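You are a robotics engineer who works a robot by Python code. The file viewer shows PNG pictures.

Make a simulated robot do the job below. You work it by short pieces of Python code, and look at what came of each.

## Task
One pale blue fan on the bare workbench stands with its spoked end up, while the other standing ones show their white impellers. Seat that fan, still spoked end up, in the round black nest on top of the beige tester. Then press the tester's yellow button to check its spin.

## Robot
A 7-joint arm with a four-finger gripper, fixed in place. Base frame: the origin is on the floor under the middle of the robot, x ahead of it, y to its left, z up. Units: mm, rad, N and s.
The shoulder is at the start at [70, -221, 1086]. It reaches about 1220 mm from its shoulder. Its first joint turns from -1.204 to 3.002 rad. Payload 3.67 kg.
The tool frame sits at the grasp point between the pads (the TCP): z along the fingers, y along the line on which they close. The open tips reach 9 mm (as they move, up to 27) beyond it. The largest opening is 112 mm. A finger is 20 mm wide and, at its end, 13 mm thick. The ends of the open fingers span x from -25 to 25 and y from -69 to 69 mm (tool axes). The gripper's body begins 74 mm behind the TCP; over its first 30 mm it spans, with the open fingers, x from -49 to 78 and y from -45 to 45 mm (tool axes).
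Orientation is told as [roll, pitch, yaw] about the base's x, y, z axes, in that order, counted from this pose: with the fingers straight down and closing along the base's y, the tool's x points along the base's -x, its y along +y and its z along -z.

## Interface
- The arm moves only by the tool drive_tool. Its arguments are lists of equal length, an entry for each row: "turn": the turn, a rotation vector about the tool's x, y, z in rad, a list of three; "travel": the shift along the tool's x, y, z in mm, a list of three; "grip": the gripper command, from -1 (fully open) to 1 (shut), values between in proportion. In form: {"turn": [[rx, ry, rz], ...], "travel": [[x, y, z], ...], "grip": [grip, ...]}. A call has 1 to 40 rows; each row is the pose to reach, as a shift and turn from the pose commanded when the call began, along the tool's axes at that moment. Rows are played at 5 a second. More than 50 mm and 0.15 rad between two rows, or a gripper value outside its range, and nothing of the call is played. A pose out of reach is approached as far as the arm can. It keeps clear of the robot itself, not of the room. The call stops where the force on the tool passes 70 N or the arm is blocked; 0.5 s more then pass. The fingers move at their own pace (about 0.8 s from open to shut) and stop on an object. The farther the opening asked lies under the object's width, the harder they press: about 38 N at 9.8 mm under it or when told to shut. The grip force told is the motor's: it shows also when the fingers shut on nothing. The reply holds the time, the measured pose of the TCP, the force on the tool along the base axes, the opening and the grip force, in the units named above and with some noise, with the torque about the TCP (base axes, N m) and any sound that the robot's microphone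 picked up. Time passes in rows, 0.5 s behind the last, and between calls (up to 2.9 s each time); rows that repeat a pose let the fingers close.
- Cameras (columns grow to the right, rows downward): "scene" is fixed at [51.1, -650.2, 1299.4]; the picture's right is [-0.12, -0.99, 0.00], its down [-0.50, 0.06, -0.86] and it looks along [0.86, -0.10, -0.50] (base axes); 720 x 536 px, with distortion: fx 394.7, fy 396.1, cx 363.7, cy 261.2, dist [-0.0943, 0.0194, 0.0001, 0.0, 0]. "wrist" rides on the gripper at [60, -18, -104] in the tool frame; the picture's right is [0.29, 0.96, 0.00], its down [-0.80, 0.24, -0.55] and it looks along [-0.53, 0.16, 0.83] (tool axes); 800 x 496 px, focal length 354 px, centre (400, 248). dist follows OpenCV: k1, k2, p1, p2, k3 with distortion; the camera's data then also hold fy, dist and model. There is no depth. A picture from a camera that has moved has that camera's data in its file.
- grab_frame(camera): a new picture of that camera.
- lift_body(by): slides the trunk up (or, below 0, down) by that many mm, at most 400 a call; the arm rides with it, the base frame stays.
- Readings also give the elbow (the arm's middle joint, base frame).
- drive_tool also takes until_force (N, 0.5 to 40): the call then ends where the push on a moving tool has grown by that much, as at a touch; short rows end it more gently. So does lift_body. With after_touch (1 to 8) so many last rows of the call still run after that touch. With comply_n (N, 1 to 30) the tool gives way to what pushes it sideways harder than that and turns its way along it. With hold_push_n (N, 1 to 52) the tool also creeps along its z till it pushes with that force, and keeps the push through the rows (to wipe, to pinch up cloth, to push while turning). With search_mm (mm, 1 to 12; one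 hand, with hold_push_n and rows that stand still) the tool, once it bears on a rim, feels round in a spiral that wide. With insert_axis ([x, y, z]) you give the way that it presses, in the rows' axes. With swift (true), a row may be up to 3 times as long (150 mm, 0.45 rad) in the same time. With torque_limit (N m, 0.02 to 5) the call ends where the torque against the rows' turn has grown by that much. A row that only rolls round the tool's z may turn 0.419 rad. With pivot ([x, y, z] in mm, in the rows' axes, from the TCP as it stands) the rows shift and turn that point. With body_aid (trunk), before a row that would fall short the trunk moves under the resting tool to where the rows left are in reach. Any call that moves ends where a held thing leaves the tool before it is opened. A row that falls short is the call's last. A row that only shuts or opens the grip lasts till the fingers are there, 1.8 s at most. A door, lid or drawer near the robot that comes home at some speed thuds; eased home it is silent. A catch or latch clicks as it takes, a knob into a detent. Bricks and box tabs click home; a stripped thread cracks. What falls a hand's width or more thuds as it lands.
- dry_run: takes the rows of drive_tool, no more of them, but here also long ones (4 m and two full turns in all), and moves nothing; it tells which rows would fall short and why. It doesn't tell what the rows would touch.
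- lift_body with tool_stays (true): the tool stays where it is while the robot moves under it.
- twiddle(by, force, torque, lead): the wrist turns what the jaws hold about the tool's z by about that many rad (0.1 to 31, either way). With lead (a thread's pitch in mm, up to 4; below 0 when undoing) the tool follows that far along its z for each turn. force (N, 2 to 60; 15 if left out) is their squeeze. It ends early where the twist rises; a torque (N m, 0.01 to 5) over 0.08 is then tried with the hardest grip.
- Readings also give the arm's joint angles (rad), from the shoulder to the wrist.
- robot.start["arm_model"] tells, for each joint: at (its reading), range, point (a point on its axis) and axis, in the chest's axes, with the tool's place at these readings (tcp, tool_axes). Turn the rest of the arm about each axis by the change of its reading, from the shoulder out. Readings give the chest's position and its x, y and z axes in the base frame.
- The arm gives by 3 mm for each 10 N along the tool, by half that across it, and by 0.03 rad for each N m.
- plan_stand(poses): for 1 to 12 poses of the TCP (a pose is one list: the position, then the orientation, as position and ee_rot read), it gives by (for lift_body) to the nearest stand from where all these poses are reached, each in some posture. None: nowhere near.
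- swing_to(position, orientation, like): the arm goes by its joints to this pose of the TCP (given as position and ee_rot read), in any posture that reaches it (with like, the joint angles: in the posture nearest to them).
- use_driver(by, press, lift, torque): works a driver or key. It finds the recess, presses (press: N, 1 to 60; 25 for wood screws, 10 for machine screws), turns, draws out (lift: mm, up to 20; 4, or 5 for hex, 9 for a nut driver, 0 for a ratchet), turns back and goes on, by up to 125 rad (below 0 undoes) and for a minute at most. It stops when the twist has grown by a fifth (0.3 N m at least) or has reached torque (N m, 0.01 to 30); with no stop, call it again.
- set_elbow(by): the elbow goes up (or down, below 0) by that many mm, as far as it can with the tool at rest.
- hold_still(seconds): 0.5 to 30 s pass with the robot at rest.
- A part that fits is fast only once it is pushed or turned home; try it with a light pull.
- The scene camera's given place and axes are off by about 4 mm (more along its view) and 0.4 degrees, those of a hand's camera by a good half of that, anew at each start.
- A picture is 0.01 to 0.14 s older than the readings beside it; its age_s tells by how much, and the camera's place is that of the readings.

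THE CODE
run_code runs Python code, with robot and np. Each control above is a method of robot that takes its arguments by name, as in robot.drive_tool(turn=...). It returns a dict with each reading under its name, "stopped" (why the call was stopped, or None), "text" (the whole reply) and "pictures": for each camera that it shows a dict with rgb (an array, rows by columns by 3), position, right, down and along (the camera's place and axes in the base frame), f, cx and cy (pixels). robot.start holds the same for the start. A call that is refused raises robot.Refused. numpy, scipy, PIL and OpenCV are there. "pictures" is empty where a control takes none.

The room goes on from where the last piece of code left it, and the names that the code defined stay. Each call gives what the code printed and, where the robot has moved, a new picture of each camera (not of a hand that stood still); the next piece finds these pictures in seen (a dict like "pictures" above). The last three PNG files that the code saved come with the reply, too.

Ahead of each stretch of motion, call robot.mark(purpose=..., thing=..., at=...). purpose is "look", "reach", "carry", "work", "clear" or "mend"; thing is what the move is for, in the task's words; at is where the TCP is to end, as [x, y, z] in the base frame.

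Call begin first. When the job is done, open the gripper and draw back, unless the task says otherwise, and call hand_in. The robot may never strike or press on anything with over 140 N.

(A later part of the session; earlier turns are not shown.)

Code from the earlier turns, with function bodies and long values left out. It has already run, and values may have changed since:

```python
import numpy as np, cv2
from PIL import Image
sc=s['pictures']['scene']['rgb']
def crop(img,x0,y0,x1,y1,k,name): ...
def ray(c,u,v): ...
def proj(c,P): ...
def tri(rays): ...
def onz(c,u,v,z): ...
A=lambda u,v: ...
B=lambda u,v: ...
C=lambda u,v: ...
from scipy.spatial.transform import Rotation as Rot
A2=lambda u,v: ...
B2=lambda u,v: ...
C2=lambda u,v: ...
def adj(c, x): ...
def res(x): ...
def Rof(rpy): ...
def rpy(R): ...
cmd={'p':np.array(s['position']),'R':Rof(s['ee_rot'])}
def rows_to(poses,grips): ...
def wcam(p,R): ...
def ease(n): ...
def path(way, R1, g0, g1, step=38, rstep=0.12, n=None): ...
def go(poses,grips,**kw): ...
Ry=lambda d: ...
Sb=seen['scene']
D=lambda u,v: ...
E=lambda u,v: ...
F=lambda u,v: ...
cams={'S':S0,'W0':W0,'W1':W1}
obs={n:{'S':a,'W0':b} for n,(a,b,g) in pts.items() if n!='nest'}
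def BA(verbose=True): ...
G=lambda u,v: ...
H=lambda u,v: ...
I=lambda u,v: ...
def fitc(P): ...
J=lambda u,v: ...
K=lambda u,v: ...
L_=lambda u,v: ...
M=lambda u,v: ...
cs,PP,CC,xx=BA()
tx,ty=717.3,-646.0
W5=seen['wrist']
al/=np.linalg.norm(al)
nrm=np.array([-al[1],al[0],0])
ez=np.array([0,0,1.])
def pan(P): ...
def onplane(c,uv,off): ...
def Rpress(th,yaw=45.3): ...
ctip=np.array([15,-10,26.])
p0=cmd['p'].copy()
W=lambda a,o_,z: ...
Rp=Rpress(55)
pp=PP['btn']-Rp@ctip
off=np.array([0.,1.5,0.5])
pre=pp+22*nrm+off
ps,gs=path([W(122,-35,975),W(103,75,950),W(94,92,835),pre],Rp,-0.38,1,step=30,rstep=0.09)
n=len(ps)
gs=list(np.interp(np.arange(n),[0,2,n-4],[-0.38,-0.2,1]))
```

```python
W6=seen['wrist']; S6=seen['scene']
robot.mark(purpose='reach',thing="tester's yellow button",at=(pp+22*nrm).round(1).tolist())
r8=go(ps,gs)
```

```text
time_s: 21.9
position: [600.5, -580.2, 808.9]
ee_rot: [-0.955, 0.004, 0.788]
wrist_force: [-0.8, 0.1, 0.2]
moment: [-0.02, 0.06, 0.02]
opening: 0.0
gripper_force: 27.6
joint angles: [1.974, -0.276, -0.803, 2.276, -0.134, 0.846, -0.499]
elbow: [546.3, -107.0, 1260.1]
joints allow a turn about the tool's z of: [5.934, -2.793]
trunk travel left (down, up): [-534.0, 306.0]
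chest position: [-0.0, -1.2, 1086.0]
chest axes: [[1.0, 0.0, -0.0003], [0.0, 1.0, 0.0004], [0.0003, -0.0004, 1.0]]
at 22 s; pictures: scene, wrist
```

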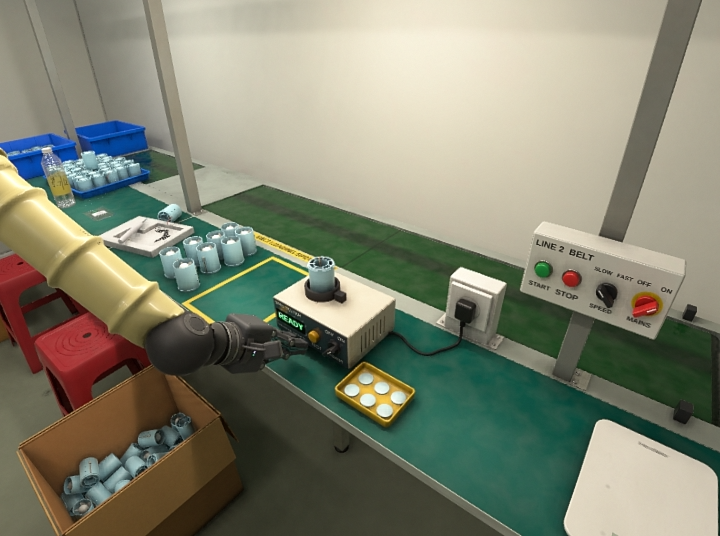

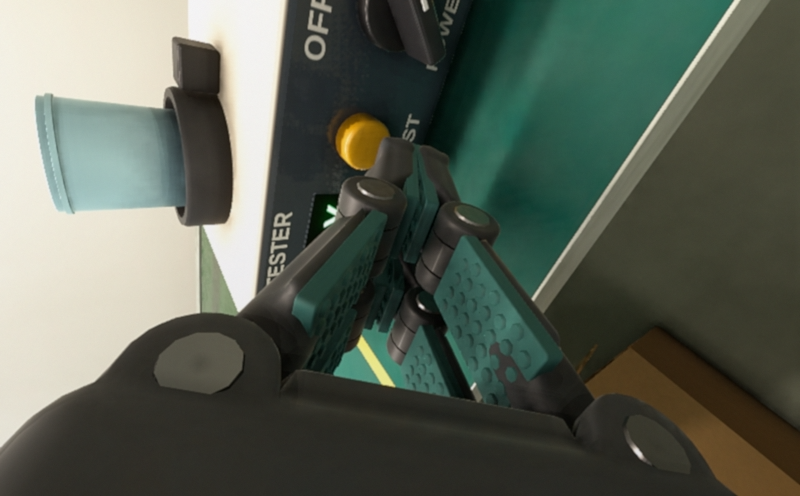

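```python
W7=seen['wrist']
crop(W7['rgb'],310,90,490,250,6,'a.png')
crop(seen['scene']['rgb'],265,295,365,375,10,'b.png')
N=lambda u,v:(310+u/6-.5,90+v/6-.5)
c7=adj(W7,xx[6:12])
print('btn proj',(proj(c7,PP['btn'])[0]+.5-[310,90])*6)
R7=Rof(r8['ee_rot']);p7=np.array(r8['position'])
for t in ([25,-13,27],[25,0,27],[25,13,27],[5,-13,27],[15,-10,26]):
    print(t,(proj(c7,p7+R7@np.array(t,float))[0]+.5-[310,90])*6,pan(p7+R7@np.array(t,float)))
```

```text
btn proj [292.2 306.8]
[25, -13, 27] [458.4 273. ] [ 68.3  29.6 804. ]
[25, 0, 27] [658.7 334.4] [ 68.2  37.1 793.4]
[25, 13, 27] [852.9 393.9] [ 68.2  44.6 782.8]
[5, -13, 27] [377.3 563.1] [ 88.3  29.6 803.9]
[15, -10, 26] [460.8 442.5] [ 78.3  32.1 802.1]
at 22 s; pictures: a.png, b.png
```

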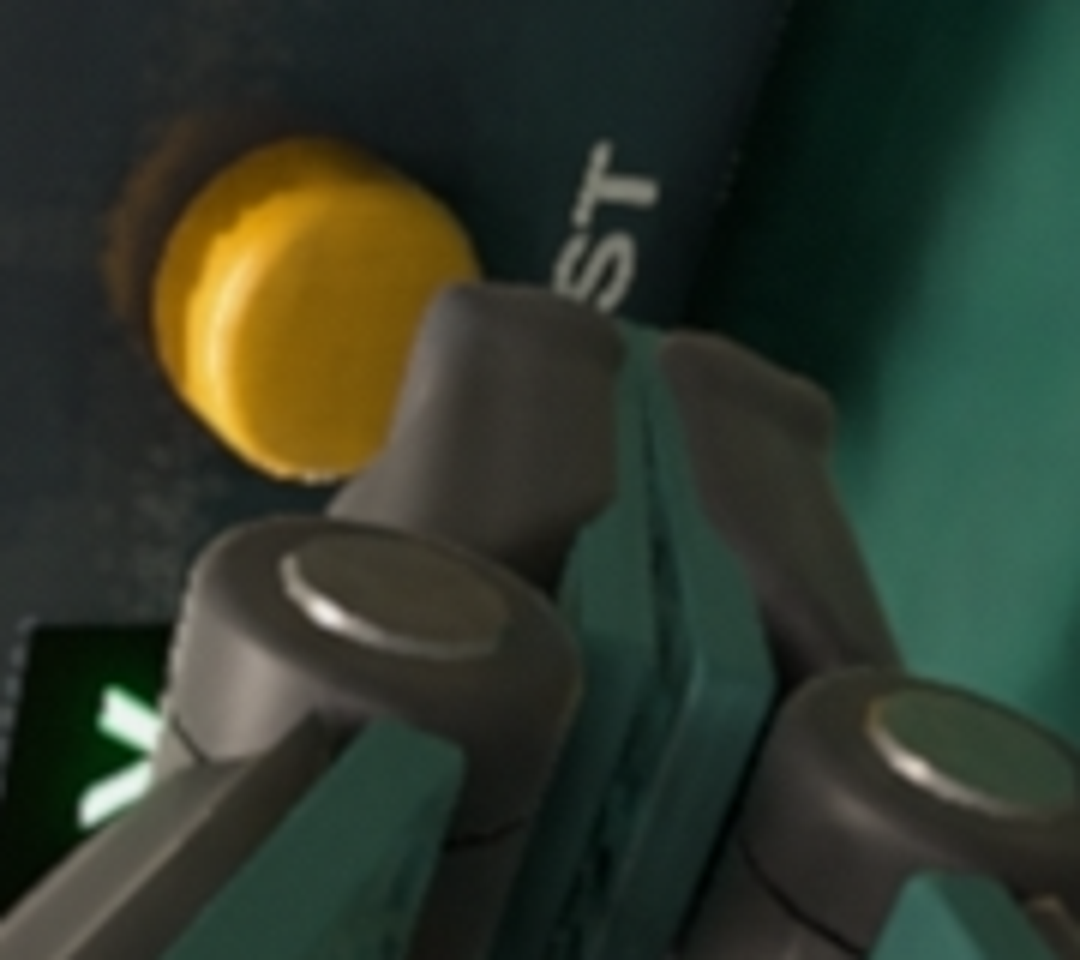

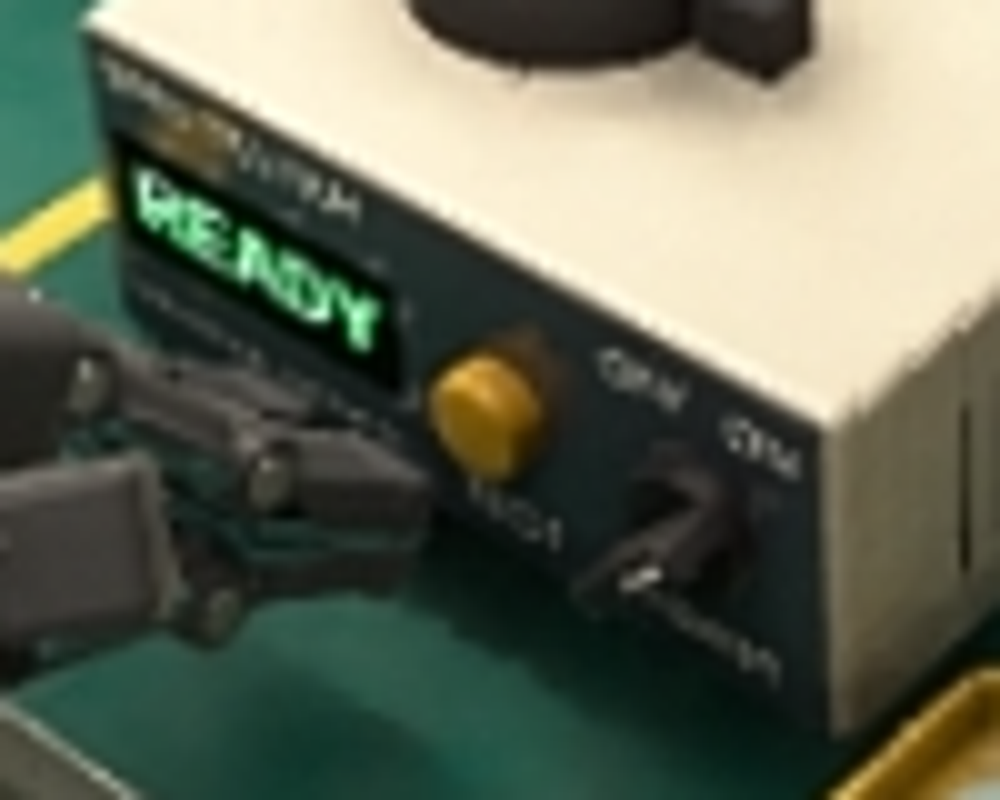

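```python
O=lambda u,v:(265+u/10-.5,295+v/10-.5)
cams['W7']=W7
obs['btn']['W7']=N(350,335); obs['btn']['S']=O(466,426); obs['btn']['W1']=D(780,210)
cs,PP,CC,xx=BA(False)
print(pan(PP['btn']),PP['btn'],xx[12:15])
for k,uv in obs['btn'].items(): print(k,proj(cs[k],PP['btn'])[0]-uv)
rim=[N(*p) for p in [(228,350),(250,270),(310,205),(380,186),(440,205),(475,265),(240,420),(275,465),(320,480)]]
for off_ in (9,11,13):
    q=np.array([pan(onplane(cs['W7'],p,off_)) for p in rim]); print(off_,fitc(q[:,[0,2]]))
print('tip',pan(tri([ray(cs['W7'],*N(455,288)),ray(cs['S'],*O(430,485))])[0]))
```

```text
[ 79.5   9.8 797.1] [ 625.7 -624.9  797.1] [832.2 750.6 756.5]
S [ 0.7 -0.3]
W0 [ 0.3 -0.3]
W1 [0.1 0.2]
W7 [-0. -0.]
9 (array([ 80. , 795.8]), np.float64(10.726156646053894), np.float64(0.29272877981962353))
11 (array([ 79.2, 797.2]), np.float64(10.551172890899787), np.float64(0.2879532779487359))
13 (array([ 78.4, 798.6]), np.float64(10.376189135780576), np.float64(0.2831777760775284))
tip [ 66.5  33.5 806.7]
at 22 s; pictures: none, as the robot has not moved
```

```python
p0=cmd['p'].copy()
robot.mark(purpose='work',thing="tester's yellow button",at=(np.array(r8['position'])-24*nrm-5.5*ez+0.8*al).round(1).tolist())
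ds=np.r_[4,8.5,13,16.5,19,np.arange(20.3,28.5,1.15)]
ps=[(p0-d*nrm+(-5.5*ez+0.8*al)*min(1,d/13),Rp) for d in ds]
pend=ps[-1][0]
r9=go(ps,[1]*len(ps),until_force=8)
print(pan(np.array(r9['position'])),pan(np.array(r8['position'])))
```

```text
time_s: 25.3
position: [618.2, -596.4, 803.8]
ee_rot: [-0.952, 0.004, 0.782]
wrist_force: [-2.7, 1.6, 0.4]
moment: [0.01, 0.04, -0.07]
opening: 0.0
gripper_force: 27.9
joint angles: [1.997, -0.218, -0.778, 2.22, -0.126, 0.803, -0.559]
elbow: [547.7, -131.9, 1272.3]
joints allow a turn about the tool's z of: [5.934, -2.793]
trunk travel left (down, up): [-534.0, 306.0]
chest position: [-0.2, -1.1, 1085.7]
chest axes: [[1.0, 0.0, 0.0], [0.0, 1.0, 0.0003], [0.0, -0.0003, 1.0]]
heard: click
stopped in row 13: the force on the tool changed by as much as was asked; the commanded pose now lies on the row's line, as far along as the tool got
[ 94.5  35.2 803.8] [ 93.5  59.2 808.9]
at 26 s; pictures: scene, wrist
```

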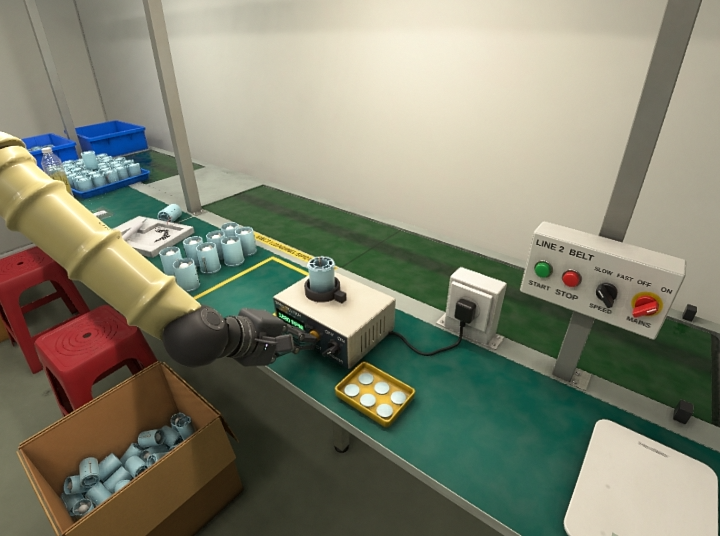

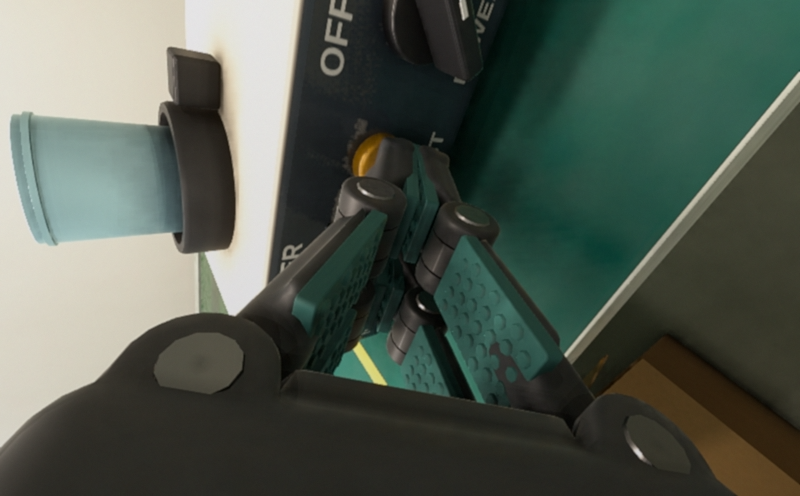

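```python
crop(seen['scene']['rgb'],265,295,365,375,8,'a.png')
cmd['p']=p0-24.5*nrm-5.5*ez+0.8*al; cmd['R']=Rp
pe=W(110,135,905)
robot.mark(purpose='clear',thing="tester's yellow button",at=pe.round(1).tolist())
ps,gs=path([cmd['p']+50*nrm,cmd['p']+80*nrm+30*ez,pe],Rp,1,-1,step=24)
n=len(ps); gs=list(np.interp(np.arange(n),[0,2,n-1],[1,1,-1]))
r10=go(ps,gs)
```

```text
time_s: 29.0
position: [559.4, -518.0, 904.0]
ee_rot: [-0.959, 0.002, 0.787]
wrist_force: [0.9, -0.1, -0.1]
moment: [-0.01, 0.01, -0.02]
opening: 111.6
gripper_force: 0.1
joint angles: [2.384, -0.215, -0.609, 2.47, -0.009, 0.754, -0.885]
elbow: [444.3, -129.3, 1436.8]
joints allow a turn about the tool's z of: [6.109, -0.175]
trunk travel left (down, up): [-534.0, 306.0]
chest position: [0.2, -1.2, 1085.9]
chest axes: [[1.0, 0.0, -0.0004], [0.0, 1.0, 0.0004], [0.0004, -0.0004, 1.0]]
at 30 s; pictures: scene, wrist, a.png
```

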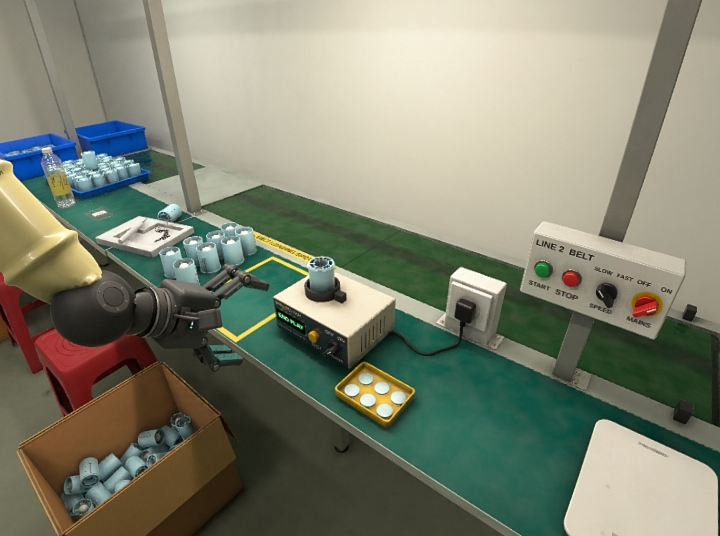

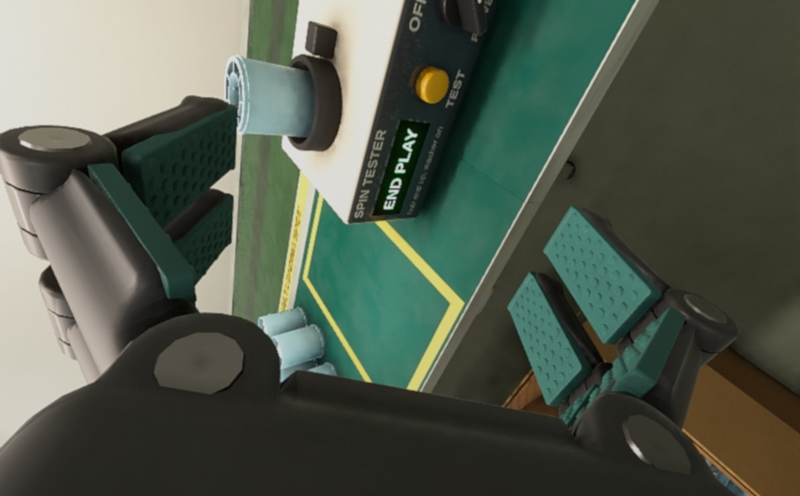

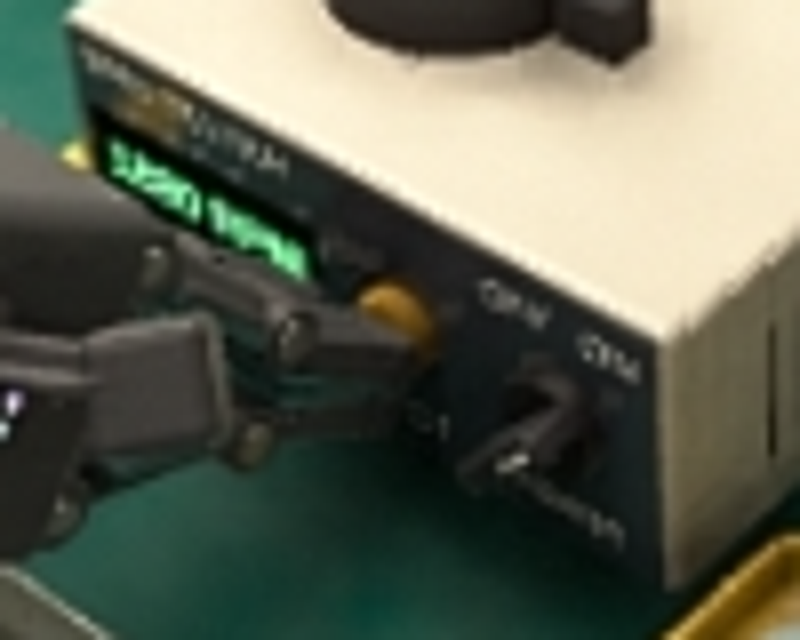

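```python
r=robot.hold_still(seconds=2); print(r['text'])
w=robot.grab_frame(camera='wrist')['pictures']['wrist']; sn=robot.grab_frame(camera='scene')['pictures']['scene']
Image.fromarray(w['rgb'][0:240,200:510]).resize((1240,960),Image.BICUBIC).rotate(-75,expand=True,resample=Image.BICUBIC).save('a.png')
a=np.concatenate([S6['rgb'][190:440,140:430],sn['rgb'][190:440,140:430]],1)
b=np.concatenate([sc[190:440,140:430],Sb['rgb'][190:440,140:430]],1)
Image.fromarray(np.concatenate([b,a],0)).resize((1450,1250),Image.BICUBIC).save('b.png')
```

```text
time_s: 33.5
position: [558.2, -517.9, 904.1]
ee_rot: [-0.959, 0.002, 0.787]
wrist_force: [-0.4, -0.4, 0.7]
mean force: [-0.03, 0.03, -0.08]
moment: [0.01, 0.03, -0.04]
opening: 111.6
gripper_force: 0.1
joint angles: [2.384, -0.218, -0.607, 2.47, -0.007, 0.752, -0.885]
elbow: [443.5, -131.0, 1438.4]
trunk travel left (down, up): [-534.0, 306.0]
chest position: [-0.1, -1.1, 1086.0]
chest axes: [[1.0, 0.0, -0.0002], [0.0, 1.0, 0.0003], [0.0002, -0.0003, 1.0]]
at 34 s; pictures: scene, wrist, a.png, b.png
```

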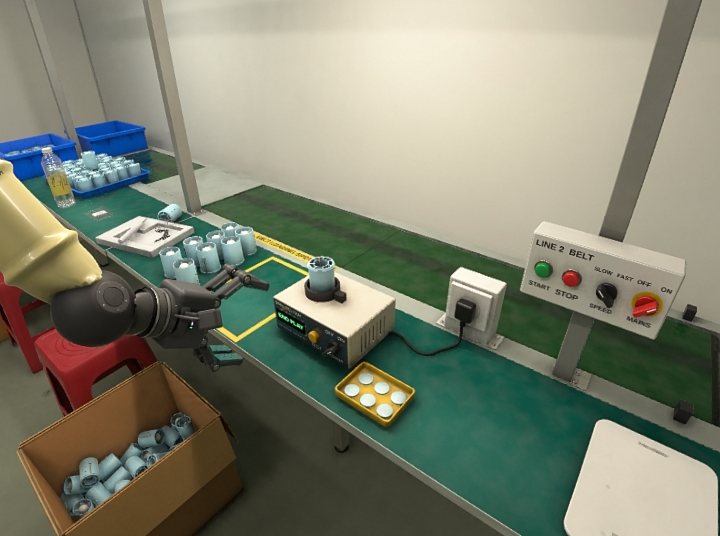

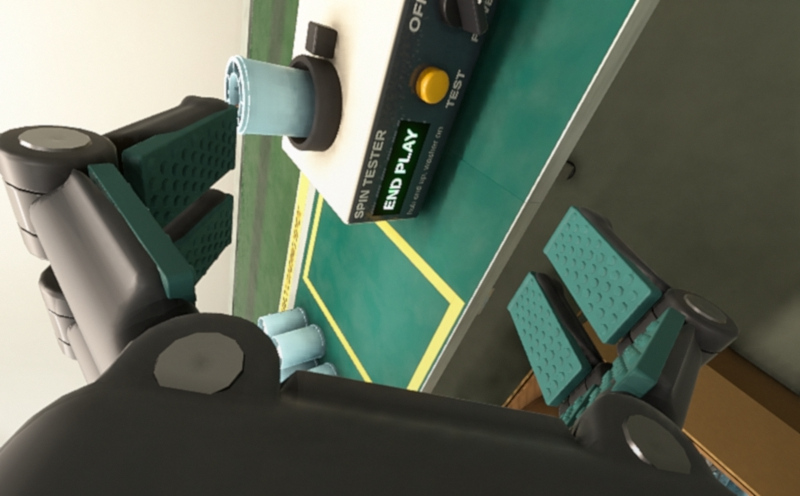

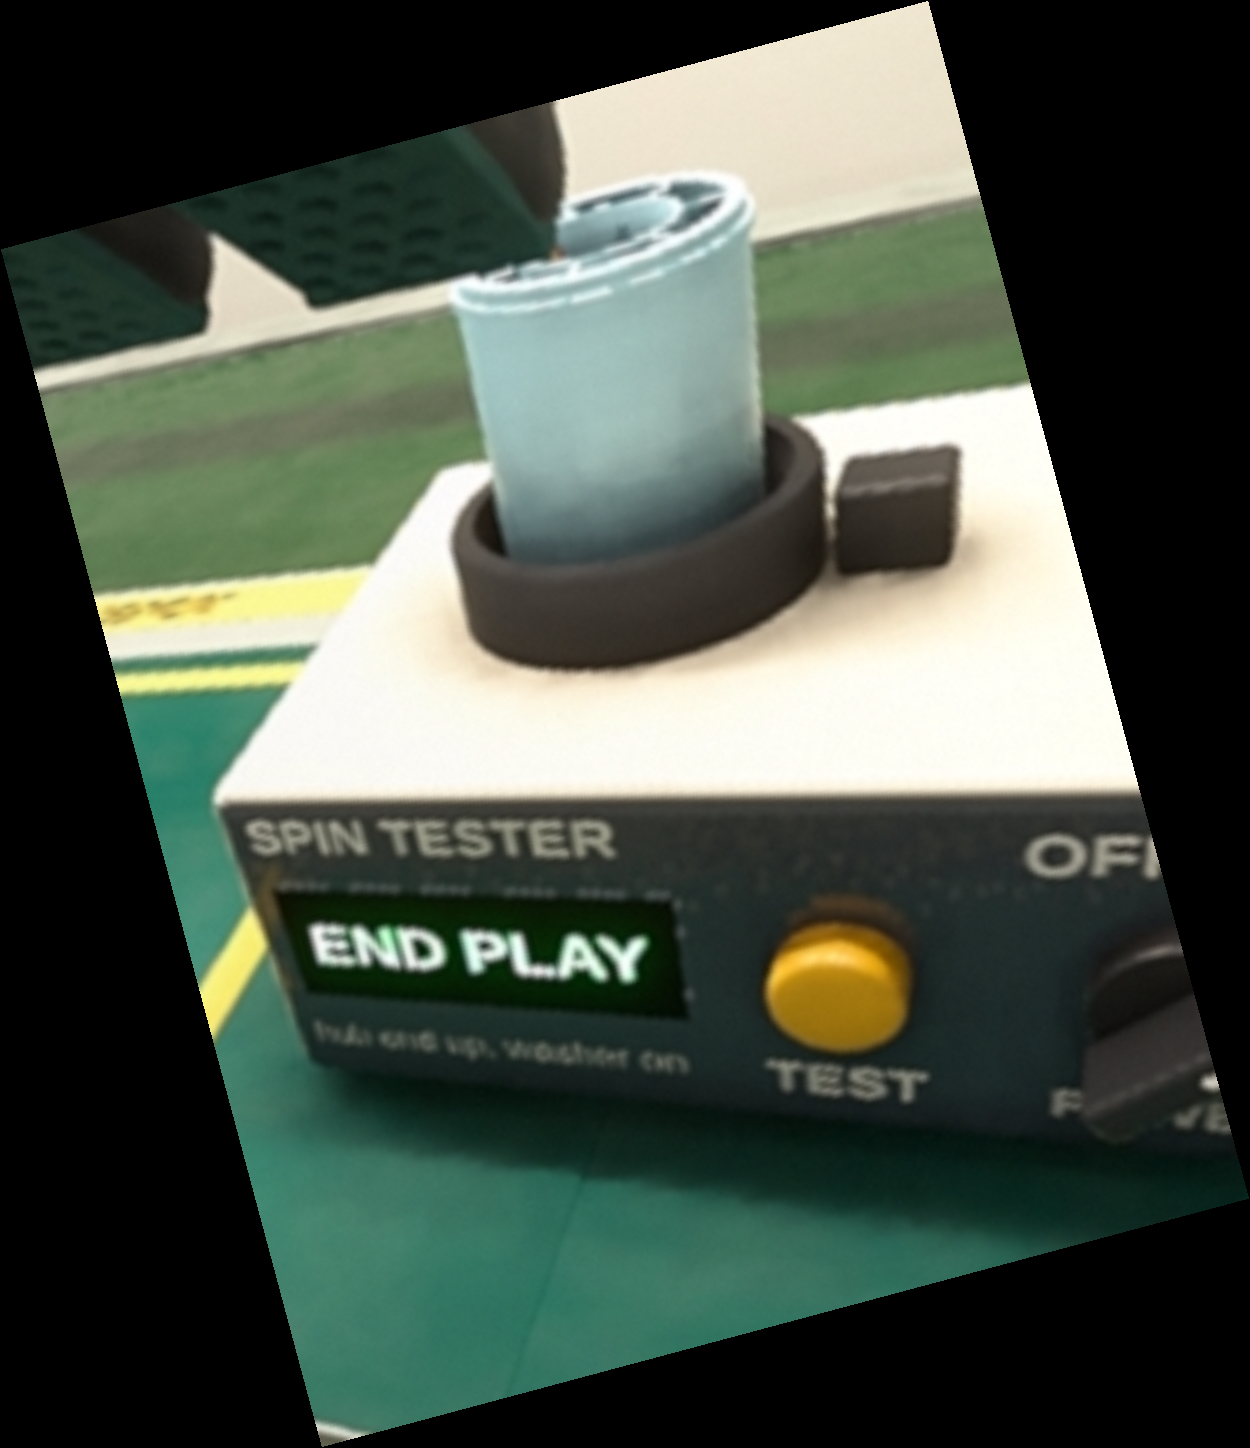

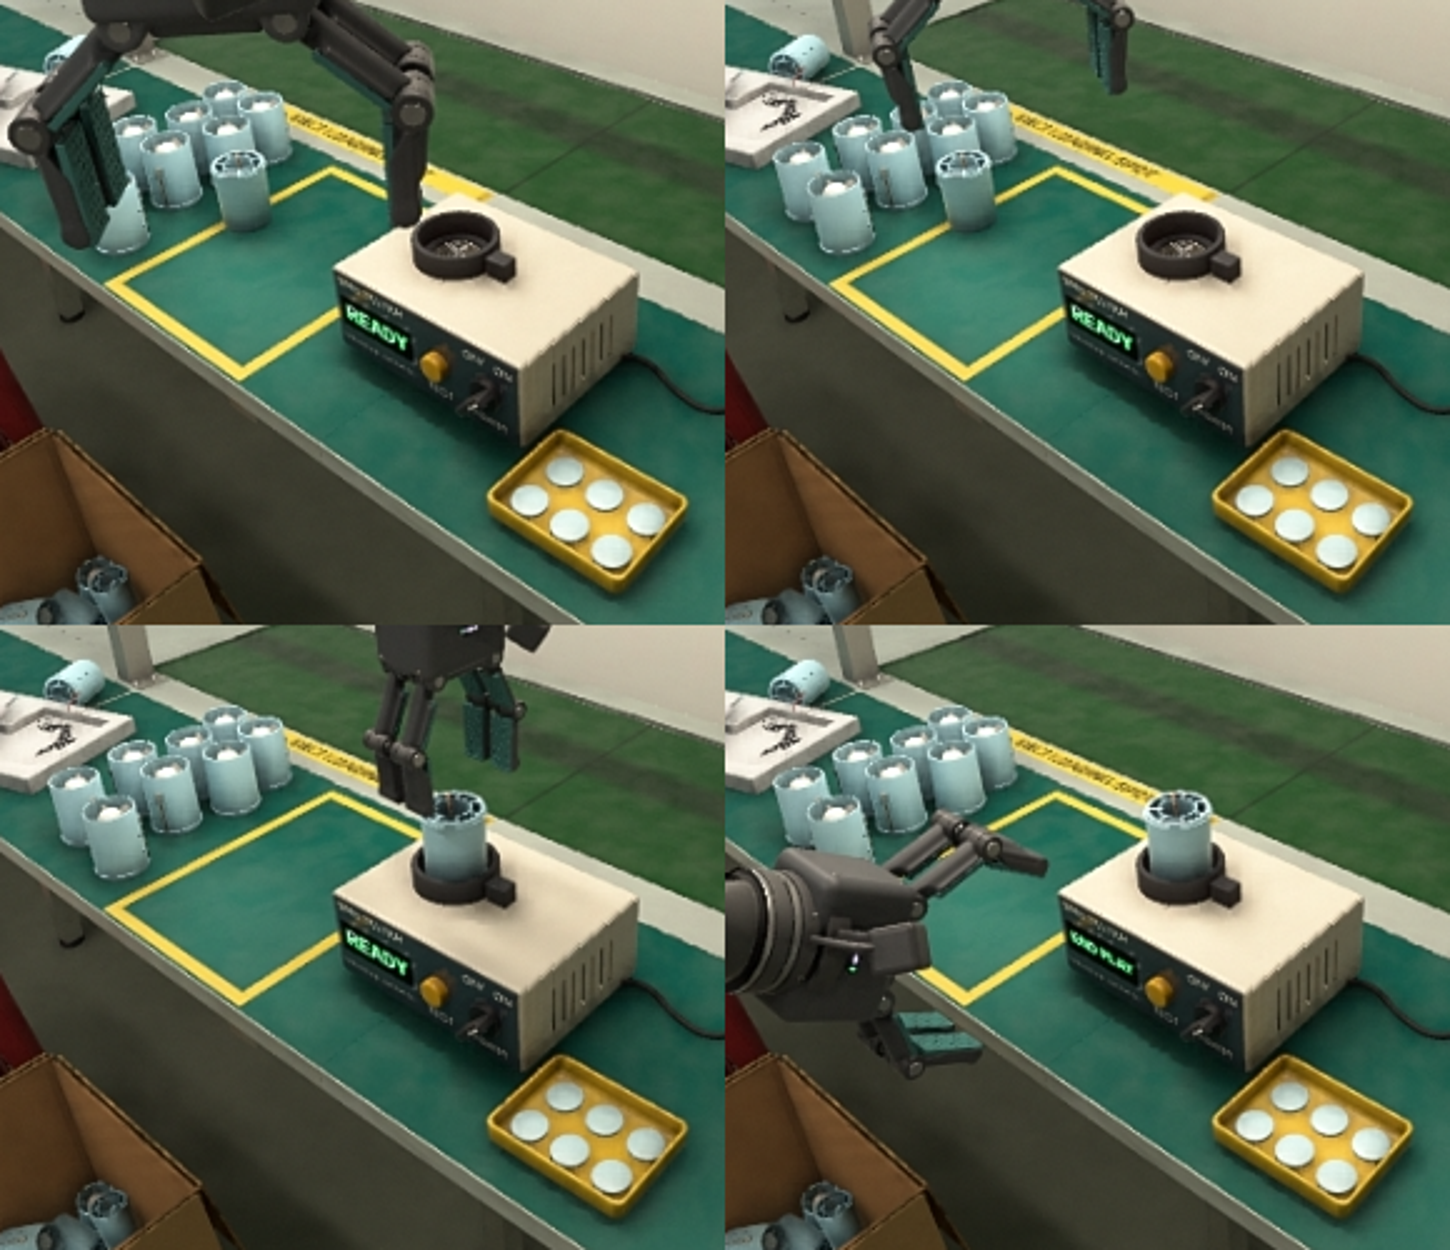

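Request:
hand_in()

```text
Handed in.
```

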